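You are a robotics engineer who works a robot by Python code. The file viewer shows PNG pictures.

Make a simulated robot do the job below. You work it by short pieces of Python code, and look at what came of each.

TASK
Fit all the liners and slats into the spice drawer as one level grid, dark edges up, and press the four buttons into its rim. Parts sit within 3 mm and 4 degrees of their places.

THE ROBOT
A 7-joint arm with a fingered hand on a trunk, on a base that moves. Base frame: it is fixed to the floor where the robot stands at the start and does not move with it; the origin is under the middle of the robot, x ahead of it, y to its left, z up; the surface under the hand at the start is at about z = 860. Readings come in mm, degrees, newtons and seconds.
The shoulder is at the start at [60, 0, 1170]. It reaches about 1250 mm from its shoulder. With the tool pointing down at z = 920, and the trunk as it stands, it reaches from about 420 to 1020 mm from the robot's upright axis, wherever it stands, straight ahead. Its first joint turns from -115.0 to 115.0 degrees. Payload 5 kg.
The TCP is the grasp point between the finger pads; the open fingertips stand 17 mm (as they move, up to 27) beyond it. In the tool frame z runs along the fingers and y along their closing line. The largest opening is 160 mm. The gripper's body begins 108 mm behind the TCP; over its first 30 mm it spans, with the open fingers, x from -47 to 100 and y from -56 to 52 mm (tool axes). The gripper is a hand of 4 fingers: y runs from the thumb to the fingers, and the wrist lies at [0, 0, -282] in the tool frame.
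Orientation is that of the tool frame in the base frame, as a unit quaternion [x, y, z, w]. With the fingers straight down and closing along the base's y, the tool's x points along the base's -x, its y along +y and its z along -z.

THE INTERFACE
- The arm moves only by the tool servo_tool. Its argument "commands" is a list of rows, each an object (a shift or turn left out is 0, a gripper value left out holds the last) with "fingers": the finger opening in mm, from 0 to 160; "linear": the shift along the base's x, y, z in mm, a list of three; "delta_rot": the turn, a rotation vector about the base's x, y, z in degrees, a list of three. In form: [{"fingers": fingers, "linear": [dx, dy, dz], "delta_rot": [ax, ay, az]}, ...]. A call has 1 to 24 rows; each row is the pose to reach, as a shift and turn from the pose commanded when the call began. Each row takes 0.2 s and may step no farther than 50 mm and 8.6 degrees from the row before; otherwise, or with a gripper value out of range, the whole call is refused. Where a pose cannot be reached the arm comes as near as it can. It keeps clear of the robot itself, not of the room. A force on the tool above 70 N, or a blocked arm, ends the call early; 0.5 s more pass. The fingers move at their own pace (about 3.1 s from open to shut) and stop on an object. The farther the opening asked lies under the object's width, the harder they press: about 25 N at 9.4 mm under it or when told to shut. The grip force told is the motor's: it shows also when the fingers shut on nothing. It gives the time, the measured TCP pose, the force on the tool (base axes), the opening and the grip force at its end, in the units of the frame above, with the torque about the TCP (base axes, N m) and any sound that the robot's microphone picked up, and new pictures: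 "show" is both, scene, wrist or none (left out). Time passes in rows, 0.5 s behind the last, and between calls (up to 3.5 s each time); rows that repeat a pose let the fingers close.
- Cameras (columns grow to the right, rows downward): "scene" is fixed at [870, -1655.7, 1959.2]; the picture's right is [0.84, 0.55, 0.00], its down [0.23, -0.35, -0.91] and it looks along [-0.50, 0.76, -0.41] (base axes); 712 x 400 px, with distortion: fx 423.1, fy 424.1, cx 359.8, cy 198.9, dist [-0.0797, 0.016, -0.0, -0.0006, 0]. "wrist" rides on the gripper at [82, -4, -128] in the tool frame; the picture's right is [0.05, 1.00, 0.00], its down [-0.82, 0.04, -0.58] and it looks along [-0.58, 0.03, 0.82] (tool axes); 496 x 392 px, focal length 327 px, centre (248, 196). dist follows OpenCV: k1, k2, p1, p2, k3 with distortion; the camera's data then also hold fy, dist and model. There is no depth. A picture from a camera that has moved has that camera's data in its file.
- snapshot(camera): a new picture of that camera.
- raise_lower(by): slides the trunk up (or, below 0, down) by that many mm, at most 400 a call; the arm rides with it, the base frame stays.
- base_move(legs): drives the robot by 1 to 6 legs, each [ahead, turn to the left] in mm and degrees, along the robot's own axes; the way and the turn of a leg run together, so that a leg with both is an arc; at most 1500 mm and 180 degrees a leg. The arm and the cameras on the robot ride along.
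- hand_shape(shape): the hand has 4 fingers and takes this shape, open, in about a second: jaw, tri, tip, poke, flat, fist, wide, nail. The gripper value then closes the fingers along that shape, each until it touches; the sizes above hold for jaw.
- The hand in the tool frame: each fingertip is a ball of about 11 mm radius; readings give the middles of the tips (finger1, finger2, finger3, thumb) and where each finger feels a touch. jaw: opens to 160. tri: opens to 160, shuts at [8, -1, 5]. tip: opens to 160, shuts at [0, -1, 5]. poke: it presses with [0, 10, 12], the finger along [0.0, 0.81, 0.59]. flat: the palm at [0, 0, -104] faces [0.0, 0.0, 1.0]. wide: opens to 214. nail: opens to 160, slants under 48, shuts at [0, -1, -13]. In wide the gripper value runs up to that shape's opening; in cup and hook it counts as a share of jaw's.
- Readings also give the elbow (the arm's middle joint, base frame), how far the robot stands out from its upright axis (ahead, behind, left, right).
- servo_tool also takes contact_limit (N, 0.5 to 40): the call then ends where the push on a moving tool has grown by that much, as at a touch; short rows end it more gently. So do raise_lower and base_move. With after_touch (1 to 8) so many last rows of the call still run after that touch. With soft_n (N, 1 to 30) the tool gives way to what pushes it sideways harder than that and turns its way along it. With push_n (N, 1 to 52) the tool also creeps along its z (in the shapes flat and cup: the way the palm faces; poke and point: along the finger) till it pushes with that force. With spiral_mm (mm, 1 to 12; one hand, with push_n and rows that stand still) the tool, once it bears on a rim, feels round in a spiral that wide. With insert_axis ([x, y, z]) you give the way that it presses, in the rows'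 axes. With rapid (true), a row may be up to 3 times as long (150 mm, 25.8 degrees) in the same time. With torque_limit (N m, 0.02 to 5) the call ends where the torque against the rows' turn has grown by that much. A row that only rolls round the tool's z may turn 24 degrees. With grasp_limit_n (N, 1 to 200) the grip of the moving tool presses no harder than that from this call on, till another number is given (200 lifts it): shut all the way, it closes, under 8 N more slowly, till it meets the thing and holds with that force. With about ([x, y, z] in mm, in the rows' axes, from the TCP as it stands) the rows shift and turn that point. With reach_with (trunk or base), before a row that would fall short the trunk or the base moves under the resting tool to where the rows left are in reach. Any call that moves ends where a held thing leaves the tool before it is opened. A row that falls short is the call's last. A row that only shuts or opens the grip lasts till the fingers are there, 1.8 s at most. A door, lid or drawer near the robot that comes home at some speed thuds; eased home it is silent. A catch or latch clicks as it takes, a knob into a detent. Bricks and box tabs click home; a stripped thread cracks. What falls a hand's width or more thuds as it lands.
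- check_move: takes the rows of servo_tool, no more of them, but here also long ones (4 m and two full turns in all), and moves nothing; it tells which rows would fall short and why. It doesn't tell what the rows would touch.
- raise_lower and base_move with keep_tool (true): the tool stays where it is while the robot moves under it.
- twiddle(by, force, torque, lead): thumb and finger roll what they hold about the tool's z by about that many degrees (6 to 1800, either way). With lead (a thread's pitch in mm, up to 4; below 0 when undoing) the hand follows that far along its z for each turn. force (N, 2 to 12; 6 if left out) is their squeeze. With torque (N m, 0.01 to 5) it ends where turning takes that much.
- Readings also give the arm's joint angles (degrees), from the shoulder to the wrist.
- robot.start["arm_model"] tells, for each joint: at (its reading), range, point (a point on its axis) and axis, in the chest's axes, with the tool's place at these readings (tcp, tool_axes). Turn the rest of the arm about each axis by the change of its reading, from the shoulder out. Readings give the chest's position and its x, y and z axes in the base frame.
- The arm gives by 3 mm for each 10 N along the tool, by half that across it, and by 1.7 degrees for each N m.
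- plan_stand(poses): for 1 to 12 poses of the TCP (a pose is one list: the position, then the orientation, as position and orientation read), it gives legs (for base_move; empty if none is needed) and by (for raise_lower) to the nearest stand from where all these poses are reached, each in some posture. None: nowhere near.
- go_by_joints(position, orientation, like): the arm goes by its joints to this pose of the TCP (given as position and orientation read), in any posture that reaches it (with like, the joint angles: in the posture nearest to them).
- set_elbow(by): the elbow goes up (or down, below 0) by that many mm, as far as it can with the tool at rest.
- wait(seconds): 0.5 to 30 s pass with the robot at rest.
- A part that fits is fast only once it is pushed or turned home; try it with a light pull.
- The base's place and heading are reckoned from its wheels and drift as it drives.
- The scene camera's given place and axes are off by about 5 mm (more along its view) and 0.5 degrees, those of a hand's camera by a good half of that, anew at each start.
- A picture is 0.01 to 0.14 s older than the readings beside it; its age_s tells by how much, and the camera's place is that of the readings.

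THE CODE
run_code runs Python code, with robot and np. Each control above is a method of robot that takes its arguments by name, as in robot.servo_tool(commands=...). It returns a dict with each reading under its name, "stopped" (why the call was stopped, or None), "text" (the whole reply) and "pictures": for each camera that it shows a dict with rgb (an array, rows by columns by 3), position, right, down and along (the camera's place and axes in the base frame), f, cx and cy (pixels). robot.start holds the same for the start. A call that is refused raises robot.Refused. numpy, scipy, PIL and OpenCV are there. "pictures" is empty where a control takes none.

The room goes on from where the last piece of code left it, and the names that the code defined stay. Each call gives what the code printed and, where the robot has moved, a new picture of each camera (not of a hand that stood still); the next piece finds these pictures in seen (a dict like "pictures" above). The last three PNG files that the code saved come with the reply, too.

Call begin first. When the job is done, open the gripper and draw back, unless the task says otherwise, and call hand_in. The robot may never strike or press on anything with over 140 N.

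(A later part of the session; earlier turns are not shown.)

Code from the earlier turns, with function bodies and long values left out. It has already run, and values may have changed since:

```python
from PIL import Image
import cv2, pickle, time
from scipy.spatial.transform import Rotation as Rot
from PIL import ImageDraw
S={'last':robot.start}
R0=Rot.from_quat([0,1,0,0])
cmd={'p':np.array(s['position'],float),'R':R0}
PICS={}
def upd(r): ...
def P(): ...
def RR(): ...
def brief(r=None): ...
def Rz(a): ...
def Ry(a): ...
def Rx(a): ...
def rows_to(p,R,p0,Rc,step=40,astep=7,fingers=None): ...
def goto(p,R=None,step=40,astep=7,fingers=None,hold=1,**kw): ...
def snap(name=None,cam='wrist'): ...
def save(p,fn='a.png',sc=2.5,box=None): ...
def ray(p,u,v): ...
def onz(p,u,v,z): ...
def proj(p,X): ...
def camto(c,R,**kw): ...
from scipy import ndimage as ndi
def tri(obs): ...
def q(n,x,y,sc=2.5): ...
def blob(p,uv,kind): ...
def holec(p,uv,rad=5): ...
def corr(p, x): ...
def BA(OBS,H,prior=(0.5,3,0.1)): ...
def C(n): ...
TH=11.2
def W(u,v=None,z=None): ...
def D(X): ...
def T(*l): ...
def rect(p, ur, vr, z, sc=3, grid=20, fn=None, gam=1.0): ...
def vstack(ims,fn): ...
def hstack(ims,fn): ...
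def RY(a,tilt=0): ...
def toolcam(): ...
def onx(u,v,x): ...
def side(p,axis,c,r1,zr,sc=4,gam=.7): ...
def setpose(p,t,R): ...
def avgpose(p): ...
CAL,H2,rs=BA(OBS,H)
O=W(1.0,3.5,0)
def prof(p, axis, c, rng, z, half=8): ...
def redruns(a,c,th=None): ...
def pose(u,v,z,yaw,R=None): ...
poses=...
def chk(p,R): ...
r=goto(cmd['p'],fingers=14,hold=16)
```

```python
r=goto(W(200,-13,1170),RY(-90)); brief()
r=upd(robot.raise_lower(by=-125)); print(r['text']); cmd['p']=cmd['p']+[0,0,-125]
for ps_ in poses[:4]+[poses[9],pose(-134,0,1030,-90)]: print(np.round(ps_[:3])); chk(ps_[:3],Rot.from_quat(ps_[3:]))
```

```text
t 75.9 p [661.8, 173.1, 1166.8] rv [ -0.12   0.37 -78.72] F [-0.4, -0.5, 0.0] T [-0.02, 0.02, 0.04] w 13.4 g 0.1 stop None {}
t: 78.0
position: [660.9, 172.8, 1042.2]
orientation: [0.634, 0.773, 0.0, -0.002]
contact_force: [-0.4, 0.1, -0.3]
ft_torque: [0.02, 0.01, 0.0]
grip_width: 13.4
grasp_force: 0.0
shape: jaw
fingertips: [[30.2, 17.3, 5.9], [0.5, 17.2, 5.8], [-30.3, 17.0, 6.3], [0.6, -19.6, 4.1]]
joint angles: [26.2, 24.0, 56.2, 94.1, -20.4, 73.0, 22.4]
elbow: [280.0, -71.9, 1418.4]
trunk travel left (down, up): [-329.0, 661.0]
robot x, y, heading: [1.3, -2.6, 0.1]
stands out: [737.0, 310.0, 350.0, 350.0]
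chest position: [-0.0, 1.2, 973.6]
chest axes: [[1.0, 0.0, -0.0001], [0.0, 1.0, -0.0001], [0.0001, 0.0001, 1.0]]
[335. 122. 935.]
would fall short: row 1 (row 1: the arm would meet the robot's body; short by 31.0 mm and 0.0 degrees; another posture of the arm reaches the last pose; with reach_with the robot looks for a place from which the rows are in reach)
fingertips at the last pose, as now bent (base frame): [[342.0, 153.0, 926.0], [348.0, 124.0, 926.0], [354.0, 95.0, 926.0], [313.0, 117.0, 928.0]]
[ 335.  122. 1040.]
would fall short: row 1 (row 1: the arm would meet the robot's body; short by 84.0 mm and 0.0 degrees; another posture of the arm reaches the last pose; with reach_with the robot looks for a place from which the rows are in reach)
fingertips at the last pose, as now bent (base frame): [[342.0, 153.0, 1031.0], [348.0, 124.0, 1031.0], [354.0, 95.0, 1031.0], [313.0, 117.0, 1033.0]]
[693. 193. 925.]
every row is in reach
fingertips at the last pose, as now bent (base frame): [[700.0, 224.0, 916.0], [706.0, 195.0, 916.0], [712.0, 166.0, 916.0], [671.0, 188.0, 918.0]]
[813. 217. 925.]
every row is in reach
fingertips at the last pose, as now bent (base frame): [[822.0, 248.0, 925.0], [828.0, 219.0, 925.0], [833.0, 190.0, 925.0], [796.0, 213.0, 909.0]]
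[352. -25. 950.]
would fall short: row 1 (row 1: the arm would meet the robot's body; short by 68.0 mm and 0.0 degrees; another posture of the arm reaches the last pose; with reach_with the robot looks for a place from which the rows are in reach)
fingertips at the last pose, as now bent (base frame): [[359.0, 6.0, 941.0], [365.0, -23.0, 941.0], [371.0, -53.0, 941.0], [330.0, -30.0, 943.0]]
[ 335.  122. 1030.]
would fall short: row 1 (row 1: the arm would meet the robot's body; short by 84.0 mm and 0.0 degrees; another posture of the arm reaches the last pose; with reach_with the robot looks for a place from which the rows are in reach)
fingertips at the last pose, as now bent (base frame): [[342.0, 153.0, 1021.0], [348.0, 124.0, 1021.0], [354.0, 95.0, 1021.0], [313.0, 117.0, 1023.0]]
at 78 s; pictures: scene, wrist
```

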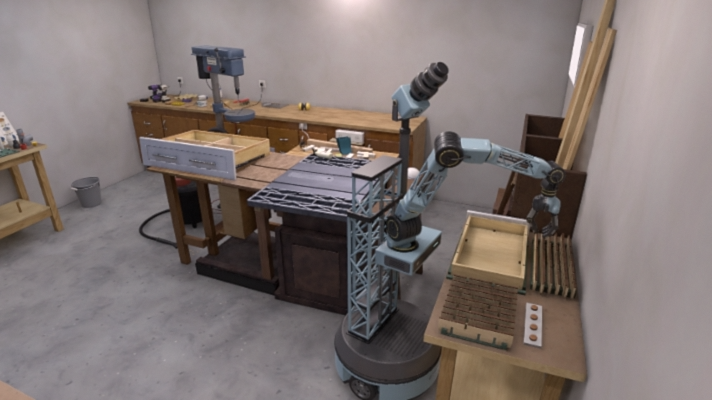

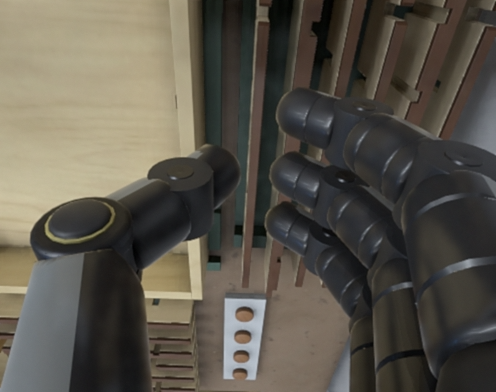

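```python
r=upd(robot.raise_lower(by=320,keep_tool=True)); print(r['chest position'],r['position'],r['stopped'],r['joint angles'])
r=upd(robot.raise_lower(by=300,keep_tool=True)); print(r['text'])
for ps_ in poses+[pose(-134,0,1030,-90)]: print(np.round(ps_[:3])); chk(ps_[:3],Rot.from_quat(ps_[3:]))
```

```text
[1.0, 0.2, 1292.5] [661.4, 173.7, 1042.1] None [14.7, 42.7, 40.4, 109.2, -39.7, 43.1, 37.3]
t: 88.0
position: [662.2, 171.2, 1041.2]
orientation: [0.634, 0.773, 0.0, -0.002]
contact_force: [0.0, -0.2, 0.9]
ft_torque: [0.01, -0.02, 0.01]
grip_width: 13.4
grasp_force: 0.0
shape: jaw
fingertips: [[30.2, 17.3, 5.9], [0.5, 17.2, 5.8], [-30.3, 17.0, 6.3], [0.6, -19.6, 4.1]]
joint angles: [0.3, 68.4, 20.3, 100.3, -56.8, 22.4, 50.9]
elbow: [540.8, 11.9, 1741.9]
trunk travel left (down, up): [-949.0, 41.0]
robot x, y, heading: [1.3, -2.6, 0.1]
stands out: [737.0, 310.0, 350.0, 350.0]
chest position: [0.6, 0.6, 1593.8]
chest axes: [[1.0, 0.0, -0.0001], [0.0, 1.0, -0.0001], [0.0001, 0.0001, 1.0]]
[335. 122. 935.]
every row is in reach
fingertips at the last pose, as now bent (base frame): [[342.0, 153.0, 926.0], [348.0, 124.0, 926.0], [354.0, 95.0, 926.0], [313.0, 117.0, 928.0]]
[ 335.  122. 1040.]
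every row is in reach
fingertips at the last pose, as now bent (base frame): [[342.0, 153.0, 1031.0], [348.0, 124.0, 1031.0], [354.0, 95.0, 1031.0], [313.0, 117.0, 1033.0]]
[693. 193. 925.]
every row is in reach
fingertips at the last pose, as now bent (base frame): [[700.0, 224.0, 916.0], [706.0, 195.0, 916.0], [712.0, 166.0, 916.0], [671.0, 188.0, 918.0]]
[813. 217. 925.]
every row is in reach
fingertips at the last pose, as now bent (base frame): [[822.0, 248.0, 925.0], [828.0, 219.0, 925.0], [833.0, 190.0, 925.0], [796.0, 213.0, 909.0]]
[ 584. -448.  925.]
every row is in reach
fingertips at the last pose, as now bent (base frame): [[548.0, -439.0, 916.0], [578.0, -433.0, 916.0], [607.0, -427.0, 916.0], [585.0, -468.0, 918.0]]
[ 584. -448.  925.]
every row is in reach
fingertips at the last pose, as now bent (base frame): [[614.0, -460.0, 916.0], [584.0, -466.0, 916.0], [555.0, -472.0, 916.0], [577.0, -431.0, 918.0]]
[421. 378. 935.]
every row is in reach
fingertips at the last pose, as now bent (base frame): [[450.0, 365.0, 926.0], [421.0, 360.0, 926.0], [391.0, 354.0, 926.0], [414.0, 395.0, 928.0]]
[421. 378. 935.]
every row is in reach
fingertips at the last pose, as now bent (base frame): [[385.0, 387.0, 926.0], [414.0, 393.0, 926.0], [444.0, 399.0, 926.0], [421.0, 358.0, 928.0]]
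[296. 257. 950.]
every row is in reach
fingertips at the last pose, as now bent (base frame): [[303.0, 288.0, 941.0], [309.0, 259.0, 941.0], [315.0, 230.0, 941.0], [274.0, 252.0, 943.0]]
[352. -25. 950.]
every row is in reach
fingertips at the last pose, as now bent (base frame): [[359.0, 6.0, 941.0], [365.0, -23.0, 941.0], [371.0, -53.0, 941.0], [330.0, -30.0, 943.0]]
[ 774. -341.  880.]
every row is in reach
fingertips at the last pose, as now bent (base frame): [[738.0, -332.0, 871.0], [768.0, -326.0, 871.0], [797.0, -320.0, 871.0], [775.0, -361.0, 873.0]]
[ 335.  122. 1030.]
every row is in reach
fingertips at the last pose, as now bent (base frame): [[342.0, 153.0, 1021.0], [348.0, 124.0, 1021.0], [354.0, 95.0, 1021.0], [313.0, 117.0, 1023.0]]
at 88 s; pictures: scene, wrist
```

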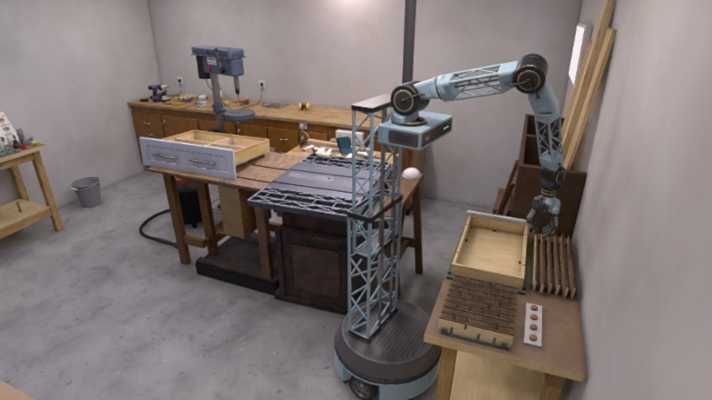

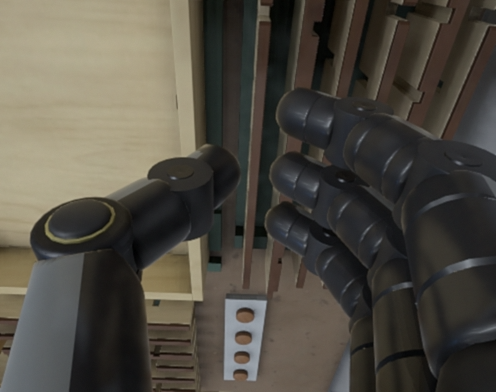

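```python
def look(name=None):
    p=avgpose(snap()); 
    if name: PICS[name]=p
    c=corr(p,CAL); S['c']=c
    return c
def sync():
    c=look(); cmd['p']=c['t_'].copy(); return c
def status(c=None):
    c=c or look(); r=S['last']
    e=(Rz(-TH)*c['R_']*R0.inv()).as_euler('zxy',degrees=True)
    print('D',D(c['t_']),'cmdD',D(cmd['p']),'yaw,rx,ry',e,'F',Rz(-TH).apply(r['contact_force']),'T',Rz(-TH).apply(r['ft_torque']),'w',r['grip_width'],'g',r['grasp_force'],'stop',r['stopped'],{k:r[k] for k in r if k not in KN})
    return c
KN=set(robot.start.keys())|{"joints allow a turn about the tool's z of"}
def box(u0,u1,v0,v1,z): 
    P_=[(u0,v0,z),(u1,v0,z),(u1,v1,z),(u0,v1,z)]; return [(P_[i],P_[(i+1)%4]) for i in range(4)]
def overlay(c,segs,fn='a.png',sc=3,crop=None,col=(0,255,255),gam=.75):
    rgb=(255*(c['rgb']/255.)**gam).astype(np.uint8)
    im=Image.fromarray(rgb).resize((496*sc,392*sc),Image.BICUBIC); d=ImageDraw.Draw(im)
    for a,b in segs:
        a=np.array(a,float);b=np.array(b,float); n=max(2,int(np.linalg.norm(b-a)/3))
        X=Rz(TH).apply(np.linspace(a,b,n))+O
        X=X[(X-c['position'])@c['along']>20]
        if len(X)==0: continue
        for x,y in (proj(c,X)+.5)*sc-.5: d.ellipse([x-.7,y-.7,x+.7,y+.7],fill=col)
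    if crop: im=im.crop([k*sc for k in crop])
    if fn: im.save(fn)
    return im
ZT=925.5; ZR=932.3
LU=[200.2,231.3,261.7,292.4,323.1,354.3]; LVc=[-6,-12.7,-1,-1,-1,-1]
SV=[-608,-572,-536,-500,-464,-428,-392.3,-356.5,-320.5]
def rackL(i):
    t=6 if i in(1,4) else 4; L=239 if i in (1,4) else 231.5
    return box(LU[i]-t,LU[i]+t,LVc[i]-L,LVc[i]+L,ZT)
def rackS(i):
    t=6 if i in(2,6) else 4
    return box(-132,131.5,SV[i]-t,SV[i]+t,ZT)
DRW=box(-140,140,-240,240,ZR)+box(-152,152,-252,252,ZR)
sync()
r=goto(W(231.3,-12.7,955),RY(-90)); c=status()
overlay(c,DRW+sum([rackL(i) for i in range(6)],[]),sc=2)
```

```text
D [229.62 -12.74 957.52] cmdD [231.3 -12.7 955. ] yaw,rx,ry [-89.93  -0.03  -0.02] F [ 0.12 -0.43  1.  ] T [0.01 0.02 0.01] w 13.4 g 0.2 stop None {}
at 89 s; pictures: scene, wrist, a.png
```

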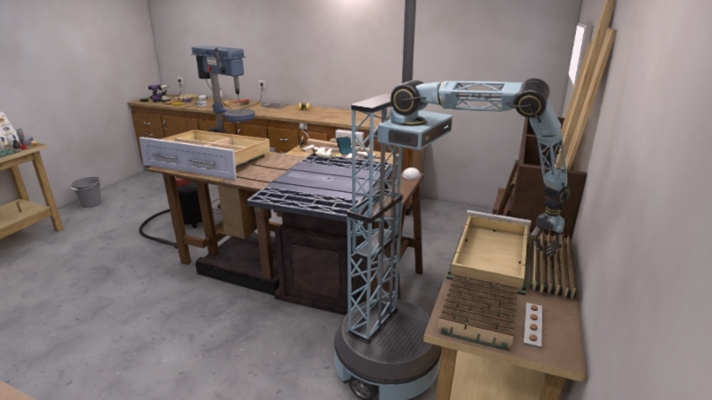

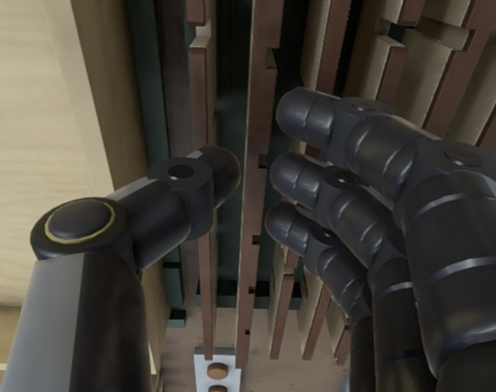

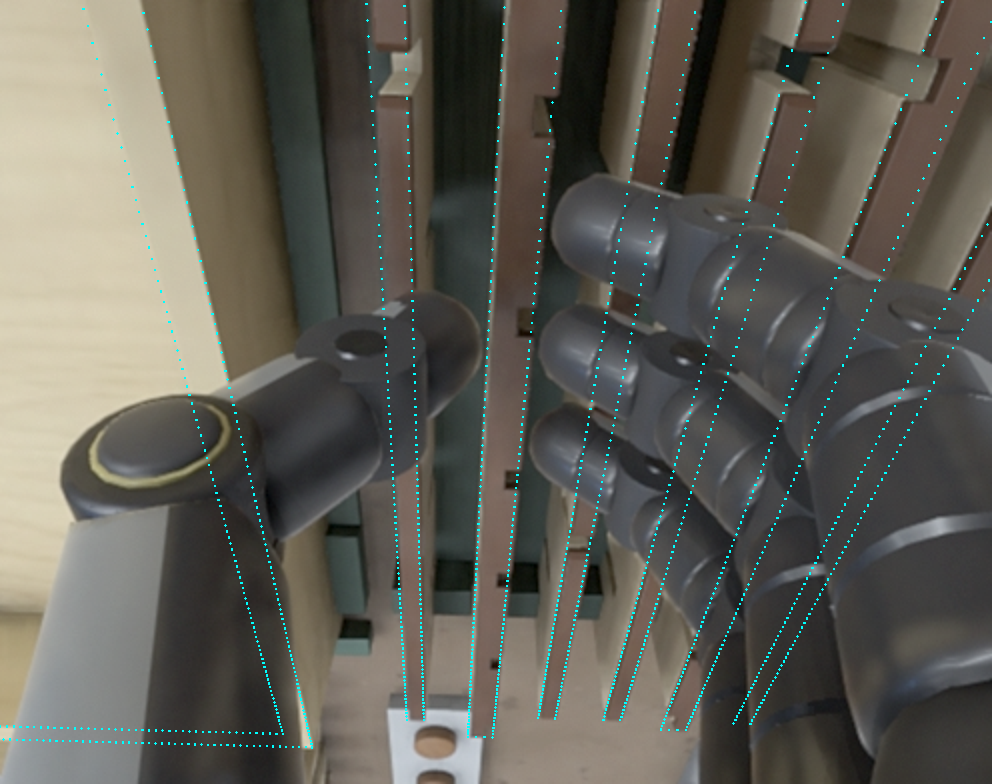

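```python
def rel(du=0,dv=0,dz=0,R=None,**kw):
    return goto(cmd['p']+Rz(TH).apply([du,dv,dz]),R,**kw)
r=rel(1.2,0,-8); c=status()
r=rel(0,0,-20,step=2,contact_limit=6); c=status(); print(r['text'])
overlay(c,sum([rackL(i) for i in range(6)],[]),sc=2)
```

```text
D [231.11 -11.2  948.84] cmdD [232.5 -12.7 947. ] yaw,rx,ry [-89.95  -0.05  -0.14] F [ 0.18  0.37 -0.4 ] T [ 0.03 -0.01  0.01] w 13.4 g 0.0 stop None {}
D [230.68 -11.33 933.55] cmdD [230.7  -10.73 934.  ] yaw,rx,ry [-89.95   0.01  -0.15] F [-1.51 -0.41  2.4 ] T [ 0.06 -0.07  0.02] w 13.0 g 0.0 stop stopped in row 10: the force on the tool changed by as much as was asked; the commanded pose now lies on the row's line, as far along as the tool got {'touch': [[29.3, 31.1, 7.5], [-0.4, 31.3, 7.7], None, None], 'stopped in row 10': "the force on the tool changed by as much as was asked; the commanded pose now lies on the row's line, as far along as the tool got"}
t: 92.6
position: [694.6, 182.8, 934.0]
orientation: [0.634, 0.773, 0.001, 0.001]
contact_force: [-1.4, -0.7, 2.4]
ft_torque: [0.07, -0.06, 0.02]
grip_width: 13.0
grasp_force: 0.0
shape: jaw
fingertips: [[30.2, 17.3, 5.9], [0.5, 17.2, 5.8], [-30.3, 17.0, 6.3], [0.6, -19.6, 4.1]]
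touch: [[29.3, 31.1, 7.5], [-0.4, 31.3, 7.7], -, -]
joint angles: [-1.0, 81.0, 19.9, 86.4, -57.8, 23.4, 48.5]
elbow: [559.9, 24.8, 1630.8]
joints allow a turn about the tool's z of: [220.0, -230.0]
trunk travel left (down, up): [-946.0, 44.0]
robot x, y, heading: [1.3, -2.6, 0.1]
stands out: [771.0, 310.0, 350.0, 350.0]
chest position: [-0.3, 0.7, 1590.0]
chest axes: [[1.0, 0.0, 0.0], [0.0, 1.0, 0.0], [0.0, 0.0, 1.0]]
stopped in row 10: the force on the tool changed by as much as was asked; the commanded pose now lies on the row's line, as far along as the tool got
at 93 s; pictures: scene, wrist, a.png
```

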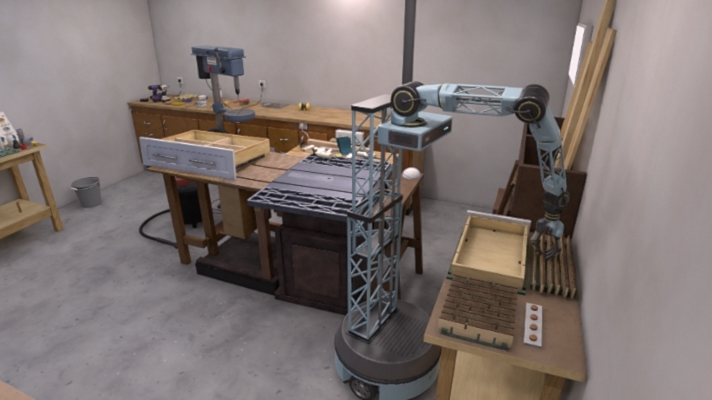

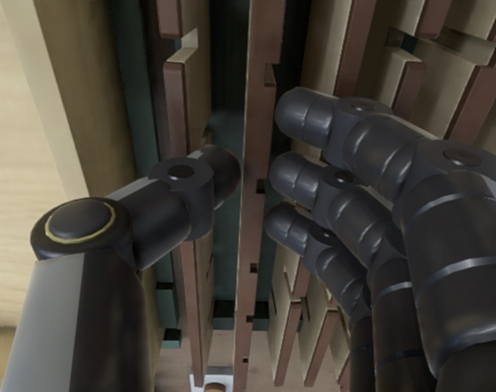

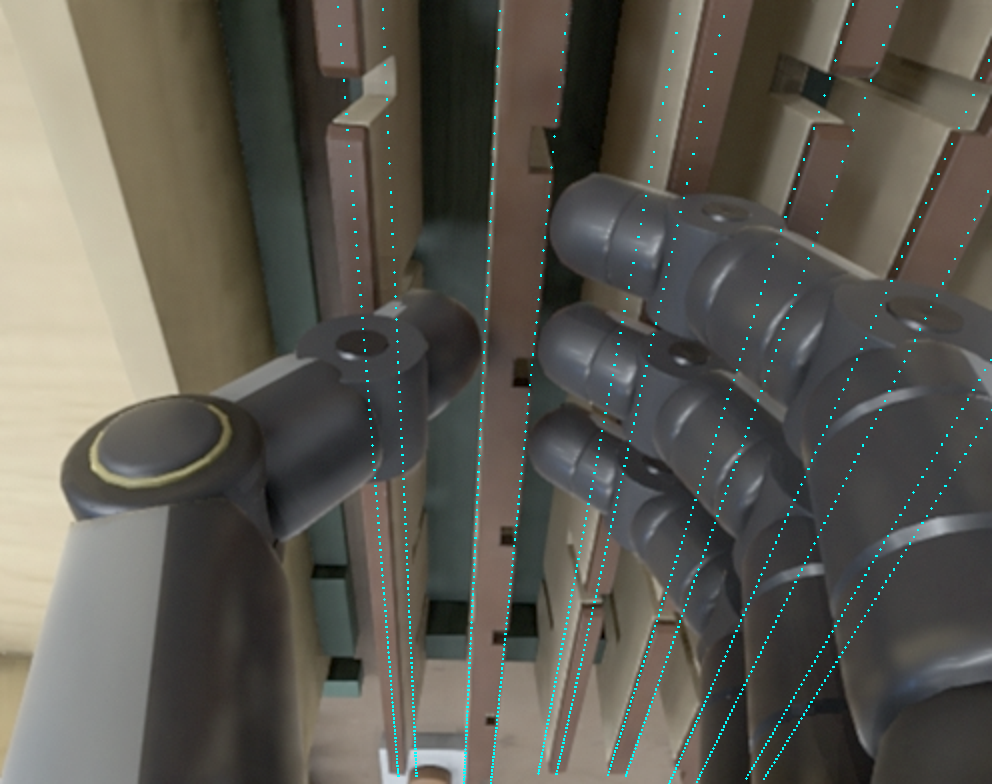

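```python
KN|={'stopped in row %d'%i for i in range(30)}
def grip(w,n=5,**kw):
    return upd(robot.servo_tool(commands=[{'fingers':w}]*n,**kw))
r=grip(10.5,3); c=status()
r=rel(0,0,-4,step=1,contact_limit=8); c=status(); print(r['fingertips'])
overlay(c,sum([rackL(i) for i in range(6)],[]),sc=2)
```

```text
D [230.98 -11.38 933.26] cmdD [230.7  -10.73 934.  ] yaw,rx,ry [-89.96   0.05  -0.08] F [-0.33 -0.14  0.7 ] T [ 0.02 -0.   -0.02] w 10.6 g 0.1 stop None {'mean force': [-0.36, 0.04, 1.41], 'touch': [[30.4, 19.0, 8.1], [-0.4, 17.6, 8.5], None, None]}
D [231.42 -11.14 932.4 ] cmdD [230.7  -10.73 930.  ] yaw,rx,ry [-89.97  -0.03  -0.44] F [-3.39 -0.65  7.8 ] T [ 0.01 -0.15 -0.03] w 10.8 g 0.0 stop None {'touch': [[30.1, 28.3, 4.9], [0.0, 27.8, 6.1], [-30.6, 24.9, 6.4], [-0.3, -9.4, 6.0]]}
[[29.7, 15.0, 5.5], [-0.4, 15.2, 5.6], [-29.8, 14.8, 5.9], [-0.2, -18.4, 3.6]]
at 95 s; pictures: scene, wrist, a.png
```

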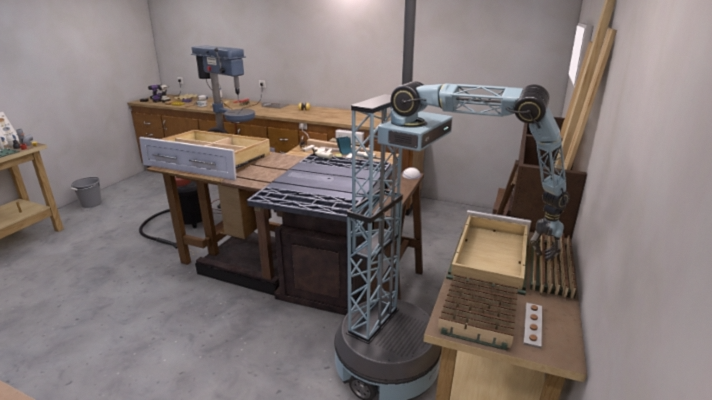

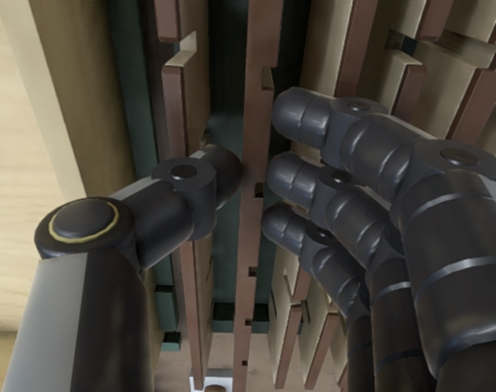

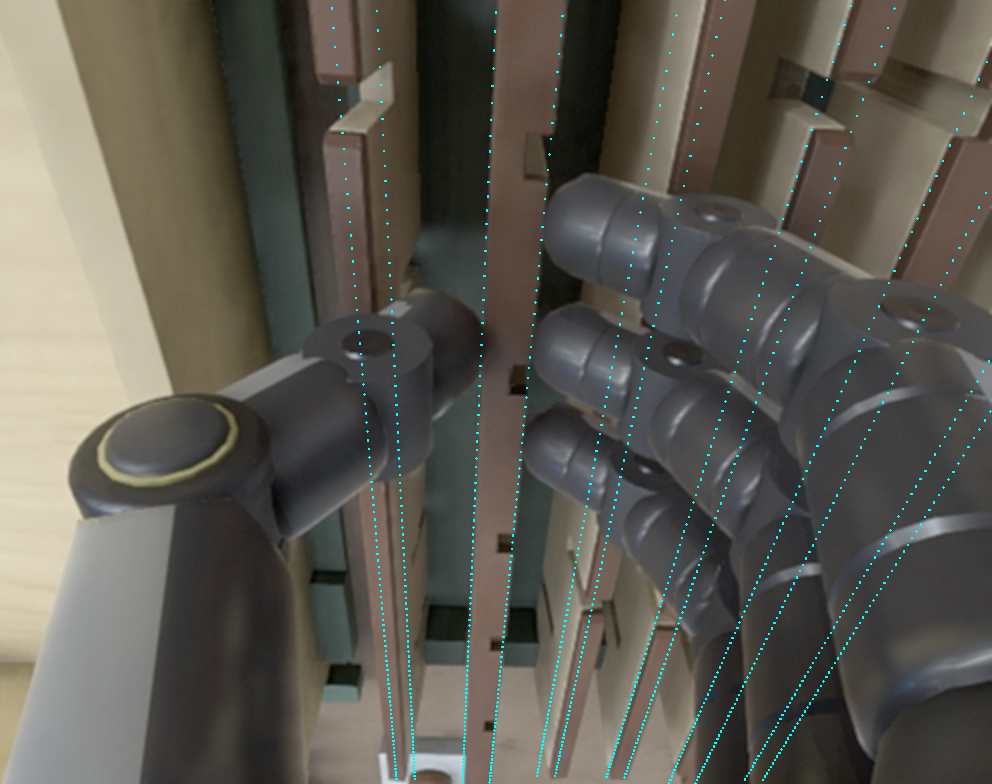

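```python
r=grip(0,4); c=status(); print(r['fingertips'])
r=rel(0,0,13,step=2,hold=4); c=status(); print(r['fingertips'])
overlay(c,sum([rackL(i) for i in range(6)],[]),sc=2)
```

```text
D [232.01 -10.54 930.79] cmdD [230.7  -10.73 930.  ] yaw,rx,ry [-89.98  -0.05  -0.46] F [-0.76 -0.26  4.1 ] T [-0.02 -0.16 -0.01] w 10.8 g 24.9 stop None {'mean force': [-2.45, -0.93, 6.01], 'touch': [[29.7, 9.8, 6.1], [-0.2, 11.8, 6.4], [-29.7, 9.4, 6.4], [0.7, -7.2, 4.7]]}
[[30.3, 13.0, 5.4], [-0.4, 13.7, 4.9], [-29.9, 12.8, 6.2], [-0.2, -15.9, 2.8]]
D [232.63 -11.47 941.34] cmdD [230.7  -10.73 943.  ] yaw,rx,ry [-89.94  -0.01  -0.08] F [ 0.3  -1.08 -2.  ] T [-0.03  0.02  0.02] w 10.9 g 25.4 stop None {'mean force': [0.05, 0.08, -1.99], 'touch': [[29.9, 5.0, 5.9], [0.2, 4.8, 6.1], [-29.3, 4.6, 5.7], [-0.8, -7.5, 5.3]]}
[[29.7, 14.0, 4.7], [-0.4, 13.7, 4.9], [-29.9, 12.8, 6.2], [-0.2, -15.9, 2.8]]
at 98 s; pictures: scene, wrist, a.png
```

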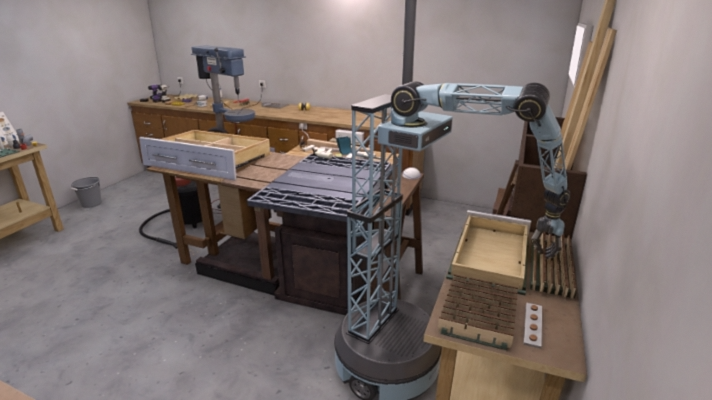

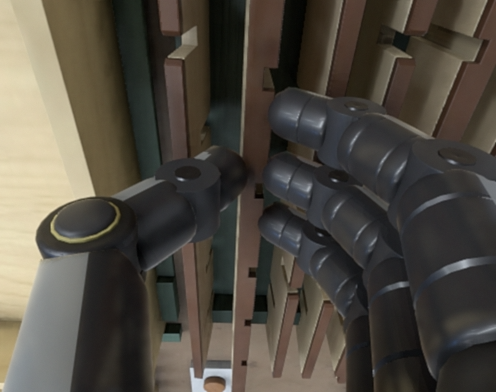

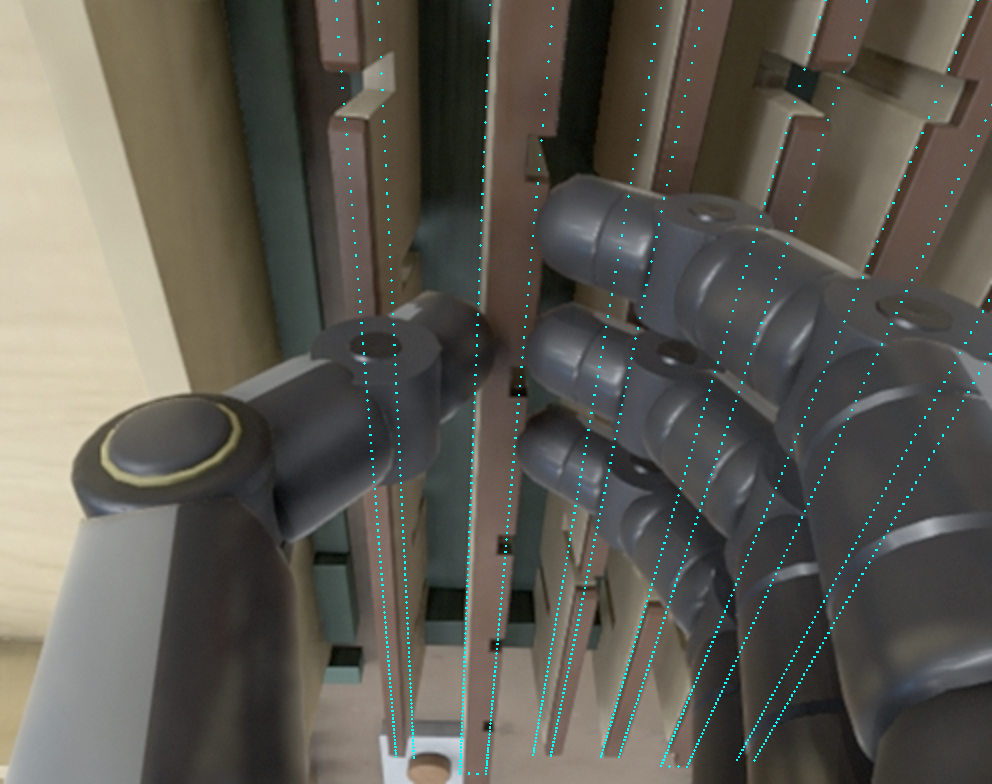

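```python
a=look()['rgb'].astype(float)
r=upd(robot.wait(seconds=6)); b=look()['rgb'].astype(float)
def shift(a,b,box):
    x0,y0,x1,y1=box
    return cv2.phaseCorrelate(a[y0:y1,x0:x1].mean(2),b[y0:y1,x0:x1].mean(2),cv2.createHanningWindow((x1-x0,y1-y0),cv2.CV_64F))
print(shift(a,b,(250,45,282,90)),shift(a,b,(236,250,262,335)))
for k in range(3):
    r=rel(0,0,26,step=4,hold=3); c=status(); b=c['rgb'].astype(float); print(shift(a,b,(250,45,282,90)),shift(a,b,(236,250,262,335)))
    if r['stopped']: break
overlay(c,[],sc=2)
```

```text
((0.04429309842018547, 0.4417244676090313), 0.931196458223757) ((0.4711943736069788, 0.04497193729515203), 0.9109050738904652)
D [232.43 -11.12 967.44] cmdD [230.7  -10.73 969.  ] yaw,rx,ry [-89.96   0.06  -0.09] F [ 0.14 -0.33 -1.8 ] T [-0.04 -0.02 -0.03] w 10.4 g 25.0 stop None {'mean force': [-0.03, 0.35, -2.17], 'touch': [[30.3, 5.8, 6.9], [0.0, 6.8, 6.2], [-30.3, 5.0, 6.0], [-0.2, -5.3, 4.6]]}
((1.029067452138218, 0.4346291235211659), 0.5417286113143505) ((-0.16963819985235062, 0.7932363459431571), 0.6524857064231626)
D [232.92 -12.03 994.04] cmdD [230.7  -10.73 995.  ] yaw,rx,ry [-89.92  -0.05  -0.12] F [-0.04  0.31 -1.6 ] T [-0.   -0.01  0.01] w 10.3 g 25.0 stop None {'mean force': [-0.14, -0.23, -1.71], 'touch': [[30.3, 5.9, 7.2], [0.0, 6.8, 6.5], [-30.2, 4.7, 6.3], [-0.1, -6.7, 4.6]]}
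((-1.0472867918592321, -3.4950818728955504), 0.2006695442921507) ((-0.10028869859957901, 1.1782349209166938), 0.6825329530154832)
D [ 231.91  -11.42 1019.53] cmdD [ 230.7   -10.73 1021.  ] yaw,rx,ry [-89.95   0.    -0.07] F [ 0.   -0.51 -2.6 ] T [ 0.02  0.02 -0.01] w 10.3 g 25.1 stop None {'mean force': [0.06, 0.12, -1.92], 'touch': [[30.0, 5.1, 6.6], [0.1, 5.2, 7.3], [-29.7, 4.7, 6.0], [0.1, -6.0, 4.6]]}
((-35.0093998973979, -20.616090835089466), -0.027934824021033946) ((-0.05598133490080315, 1.1838014231558702), 0.6906067771334169)
at 111 s; pictures: scene, wrist, a.png
```

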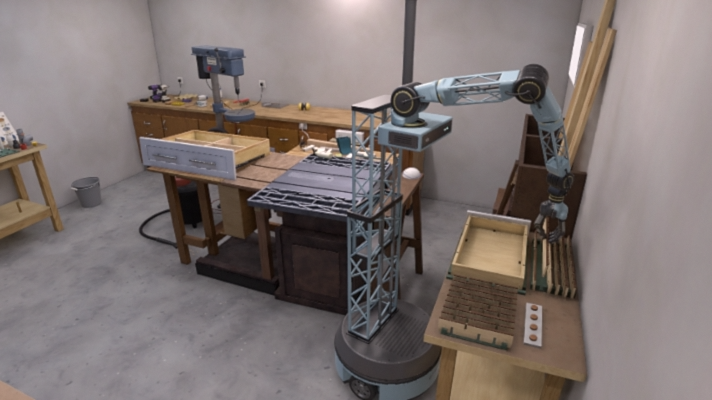

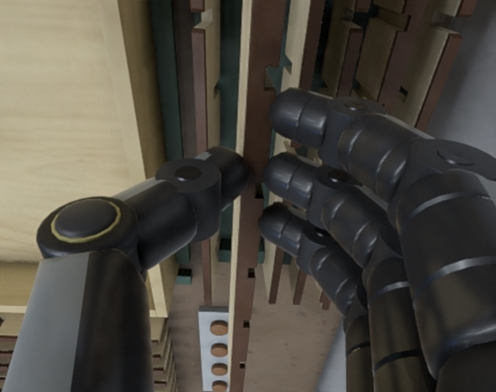

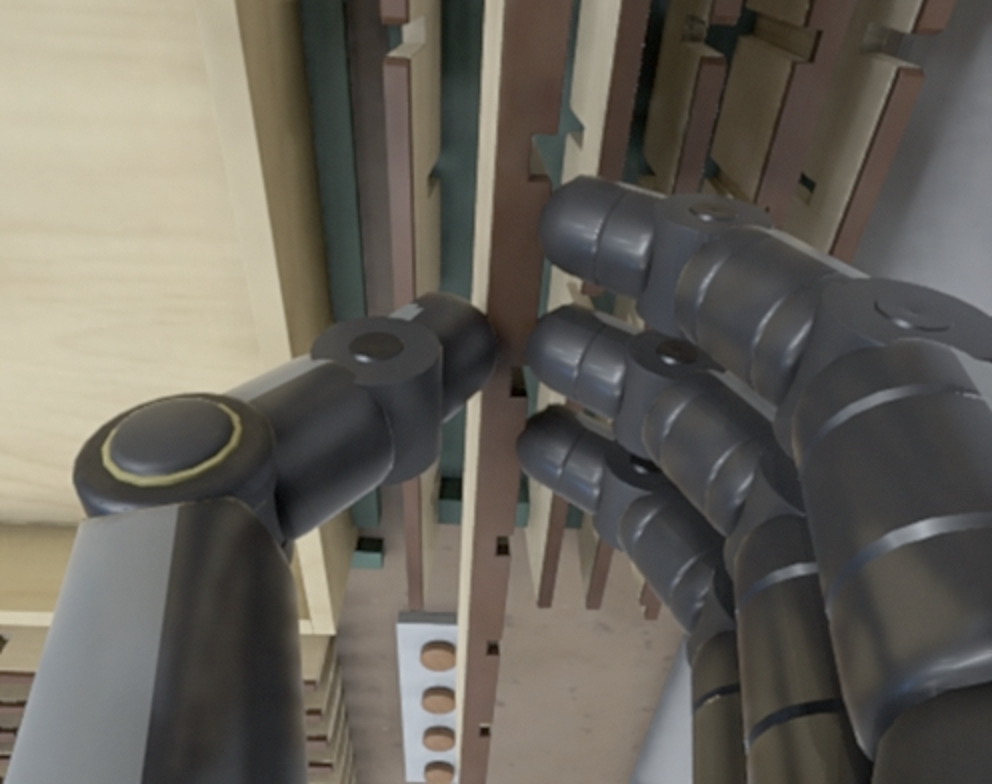

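```python
a=b
r=goto(W(-100,2,1012),RY(-90),step=15,hold=3); c=status(); b=c['rgb'].astype(float); print(shift(a,b,(236,250,262,335)),r['joint angles'])
overlay(c,DRW,sc=2)
```

```text
D [ -97.42    1.42 1011.38] cmdD [-100.    2. 1012.] yaw,rx,ry [-90.    -0.15   0.16] F [-0.14  0.33 -2.  ] T [-0.   -0.01 -0.02] w 9.8 g 24.6 stop None {'mean force': [0.22, -0.28, -1.99], 'touch': [[29.0, 5.3, 7.2], [-0.5, 5.0, 6.4], [-29.6, 5.4, 7.0], [0.1, -7.2, 4.6]]}
((0.5851737313493555, -1.4893992883123701), 0.8264654402411064) [-45.9, 72.6, -19.1, 134.6, -36.9, -31.4, 61.3]
at 116 s; pictures: scene, wrist, a.png
```

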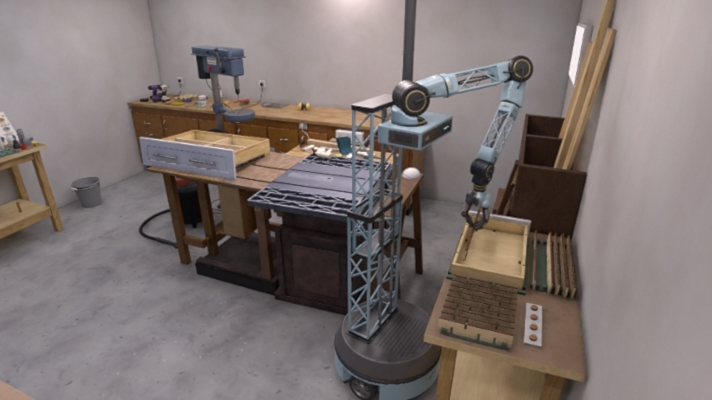

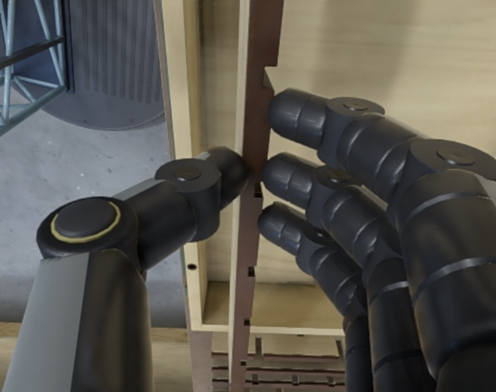

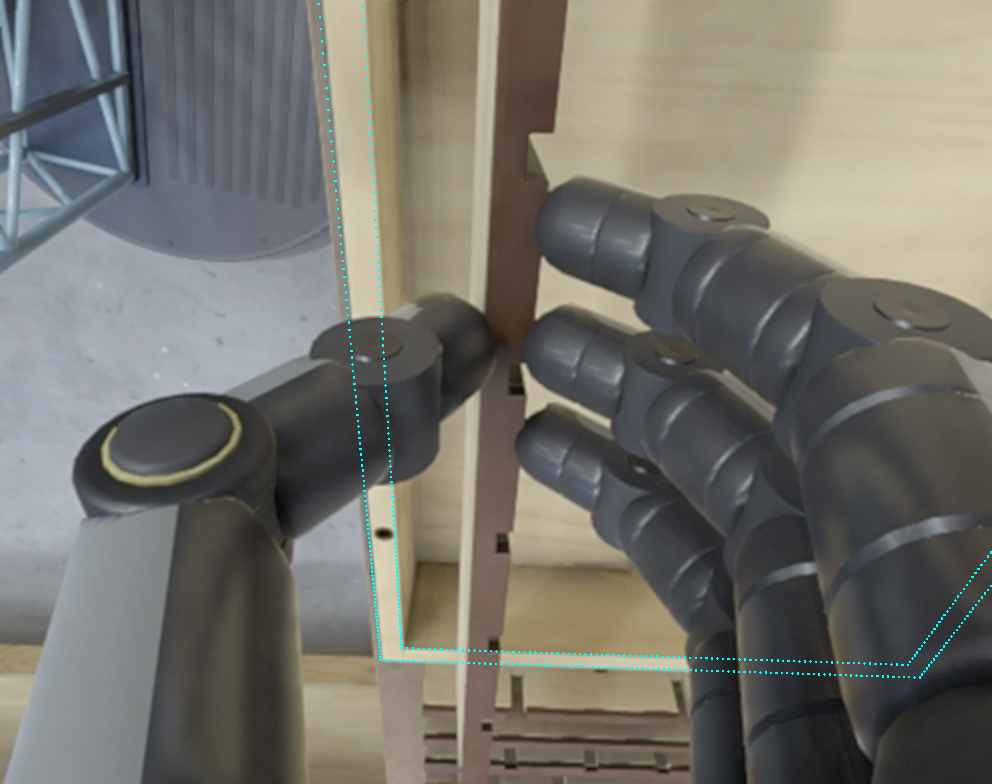

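```python
def FT(r=None):
    r=r or S['last']; return Rz(-TH).apply(r.get('mean force',r['contact_force'])),Rz(-TH).apply(r['ft_torque'])
def RT(yaw,tv=0,tu=0): return Rz(TH)*Ry(tv)*Rx(tu)*Rz(yaw)*R0
def gdown(dist,step=1.5,Tlim=0.13,Flim=1.5,F0=None,T0=None,verbose=True):
    if F0 is None: F0,T0=FT()
    done=0
    while done<dist-1e-6:
        s_=min(step,dist-done); r=rel(0,0,-s_,hold=0); done+=s_
        F,Tq=FT(r); dF=F-F0; dT=Tq-T0
        hit=r['stopped'] or dF[2]>Flim or np.linalg.norm(dF[:2])>max(2.5,Flim) or np.abs(dT).max()>Tlim
        if verbose or hit: print(' z',round(P()[2],1),'dF',dF,'dT',dT,'w',r['grip_width'],r['stopped'] or '')
        if hit: return False
    return True
r=rel(0,0,-9,R=RT(-90,-5),hold=0)
F0=np.array([0,0,-2.]);T0=np.zeros(3)
ok=gdown(10,step=2,F0=F0,T0=T0)
if ok:
    r=rel(0,0,-48,step=8,hold=0,contact_limit=3); print(FT(),P(),r['stopped'])
    if not r['stopped']: gdown(10,step=2,F0=F0,T0=T0)
c=status(); overlay(c,DRW,sc=2)
```

```text
z 1000.5 dF [-0.37 -0.33  0.2 ] dT [ 0.01 -0.   -0.04] w 9.8 
 z 996.8 dF [0.06 0.29 0.  ] dT [-0.01 -0.02  0.01] w 9.9 
 z 995.4 dF [-0.12 -0.59  0.3 ] dT [ 0.05 -0.02  0.02] w 9.9 
 z 994.5 dF [1.18 0.28 0.6 ] dT [-0.02 -0.02  0.05] w 9.9 
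 z 991.7 dF [0.37 0.84 0.  ] dT [-0.02  0.01  0.  ] w 9.9 
(array([ 0.69, -0.65, -0.2 ]), array([0.02, 0.02, 0.01])) [370.3 130.8 960.4] stopped in row 5: the held thing left the tool; the commanded pose is now the measured one
D [-97.48   1.14 960.43] cmdD [-97.52   1.25 960.4 ] yaw,rx,ry [-90.05   0.04  -4.57] F [ 0.69 -0.65 -0.2 ] T [0.02 0.02 0.01] w 0.0 g 10.9 stop stopped in row 5: the held thing left the tool; the commanded pose is now the measured one {}
at 122 s; pictures: scene, wrist, a.png
```

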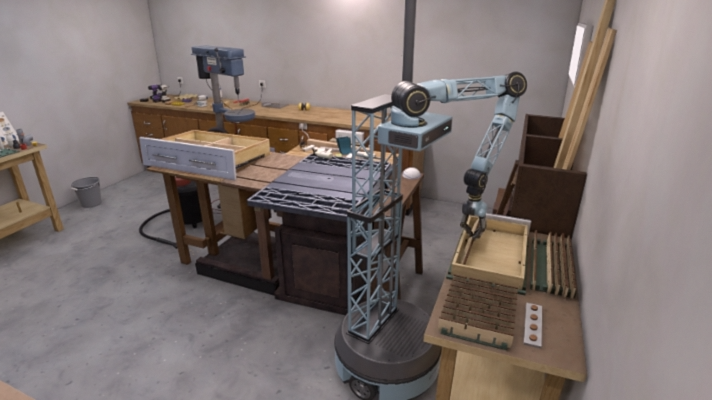

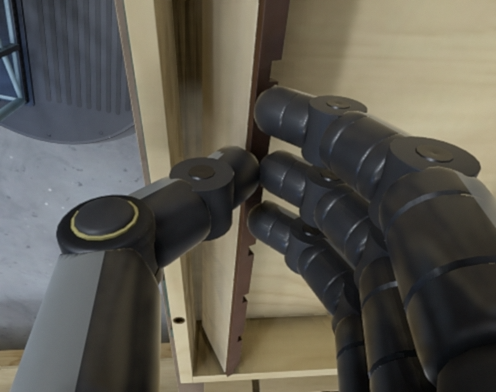

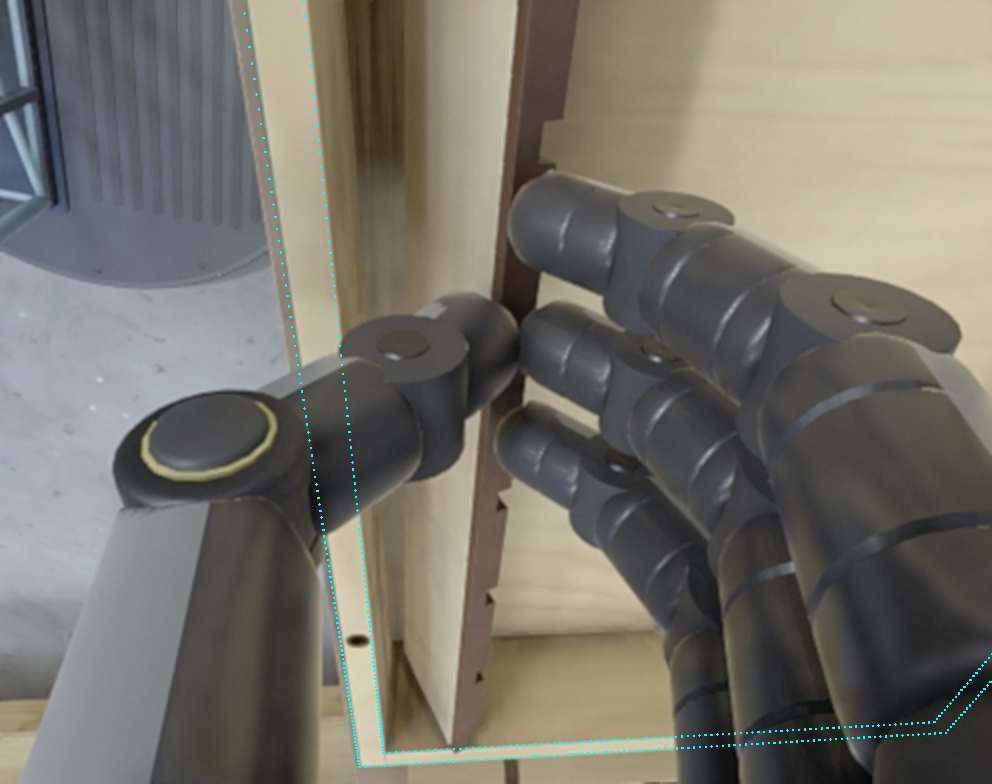

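```python
r=upd(robot.wait(seconds=1)); print(r['text'])
c=status(); overlay(c,DRW,sc=2)
```

```text
t: 123.2
position: [370.4, 131.1, 960.4]
orientation: [0.635, 0.772, 0.031, 0.025]
contact_force: [-0.6, 0.6, -0.6]
mean force: [0.06, -0.04, -0.17]
ft_torque: [0.01, 0.02, 0.03]
grip_width: 0.0
grasp_force: 24.6
shape: jaw
fingertips: [[29.8, 0.5, 4.8], [-0.7, 12.9, 6.4], [-30.3, 1.1, 3.8], [0.4, -5.8, 3.3]]
joint angles: [-50.9, 81.1, -20.3, 132.1, -27.7, -39.9, 59.6]
elbow: [385.9, 377.7, 1628.5]
trunk travel left (down, up): [-946.0, 44.0]
robot x, y, heading: [1.3, -2.6, 0.1]
stands out: [475.0, 310.0, 475.0, 350.0]
chest position: [0.6, 0.9, 1590.4]
chest axes: [[1.0, 0.0, -0.0001], [0.0, 1.0, -0.0003], [0.0001, 0.0003, 1.0]]
D [-97.34   1.39 960.39] cmdD [-97.52   1.25 960.4 ] yaw,rx,ry [-90.04   0.03  -4.56] F [-0.47  0.71 -0.6 ] T [0.01 0.02 0.03] w 0.0 g 24.6 stop None {'mean force': [0.06, -0.04, -0.17]}
at 123 s; pictures: scene, wrist, a.png
```

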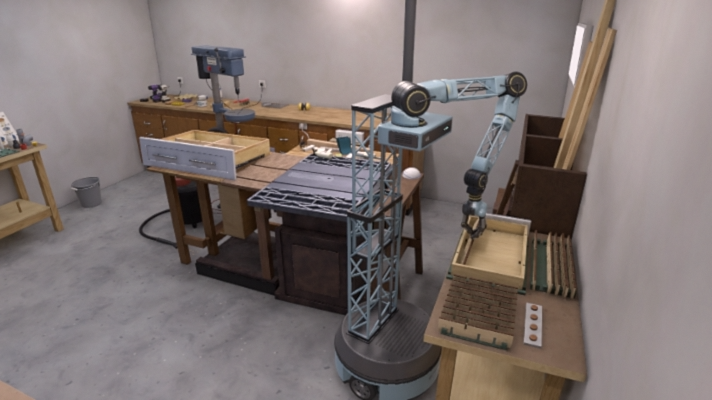

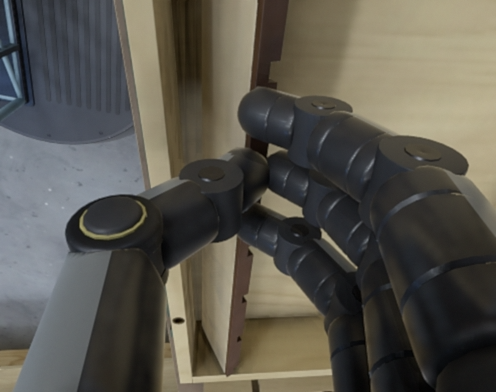

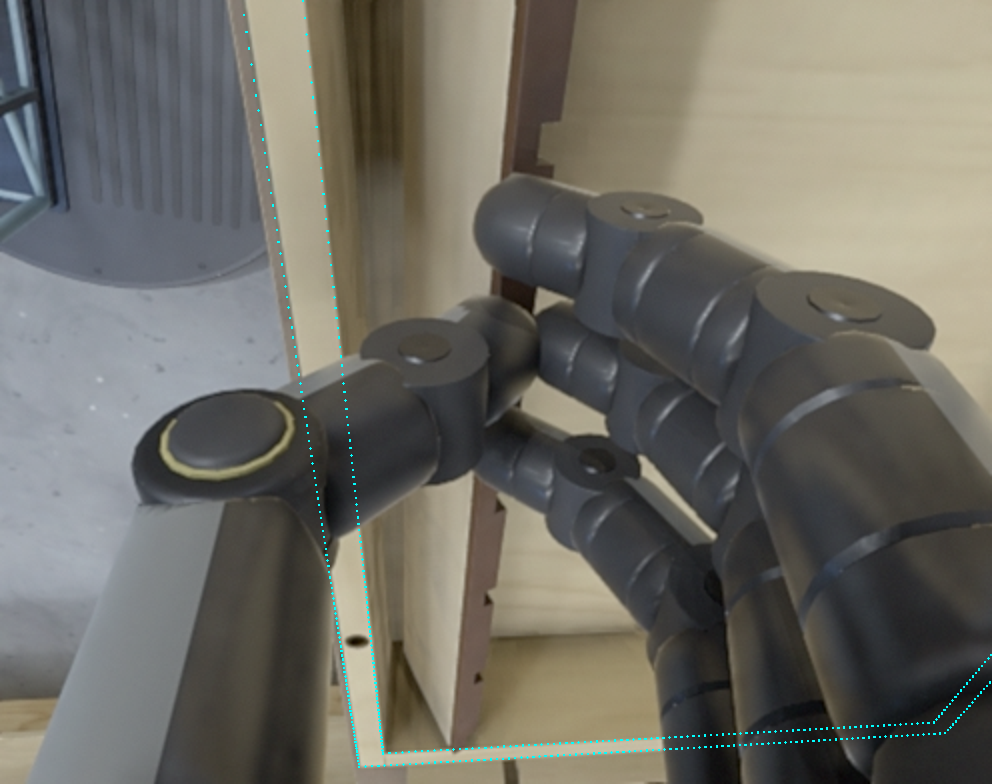

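```python
r=rel(0,0,60,R=RT(-90),fingers=20); 
r=rel(0,0,40,fingers=160,hold=12); c=status()
c1=look('lean1'); overlay(c1,DRW,'a.png',sc=2)
r=goto(W(-60,130,1080),RT(-90,0,-30)); c2=look('lean2'); status(c2); overlay(c2,DRW,'b.png',sc=2)
```

```text
D [ -96.57    1.22 1059.11] cmdD [ -97.52    1.25 1060.4 ] yaw,rx,ry [-89.96  -0.15  -0.17] F [-0.39 -0.43 -0.9 ] T [ 0.01  0.01 -0.02] w 159.6 g 0.0 stop None {'mean force': [0.02, 0.14, 0.0]}
D [ -60.07  128.61 1078.94] cmdD [ -60.  130. 1080.] yaw,rx,ry [-90.29 -29.81   0.18] F [0.27 0.35 0.1 ] T [ 0.03 -0.02  0.01] w 159.6 g 0.1 stop None {}
at 131 s; pictures: scene, wrist, a.png, b.png
```

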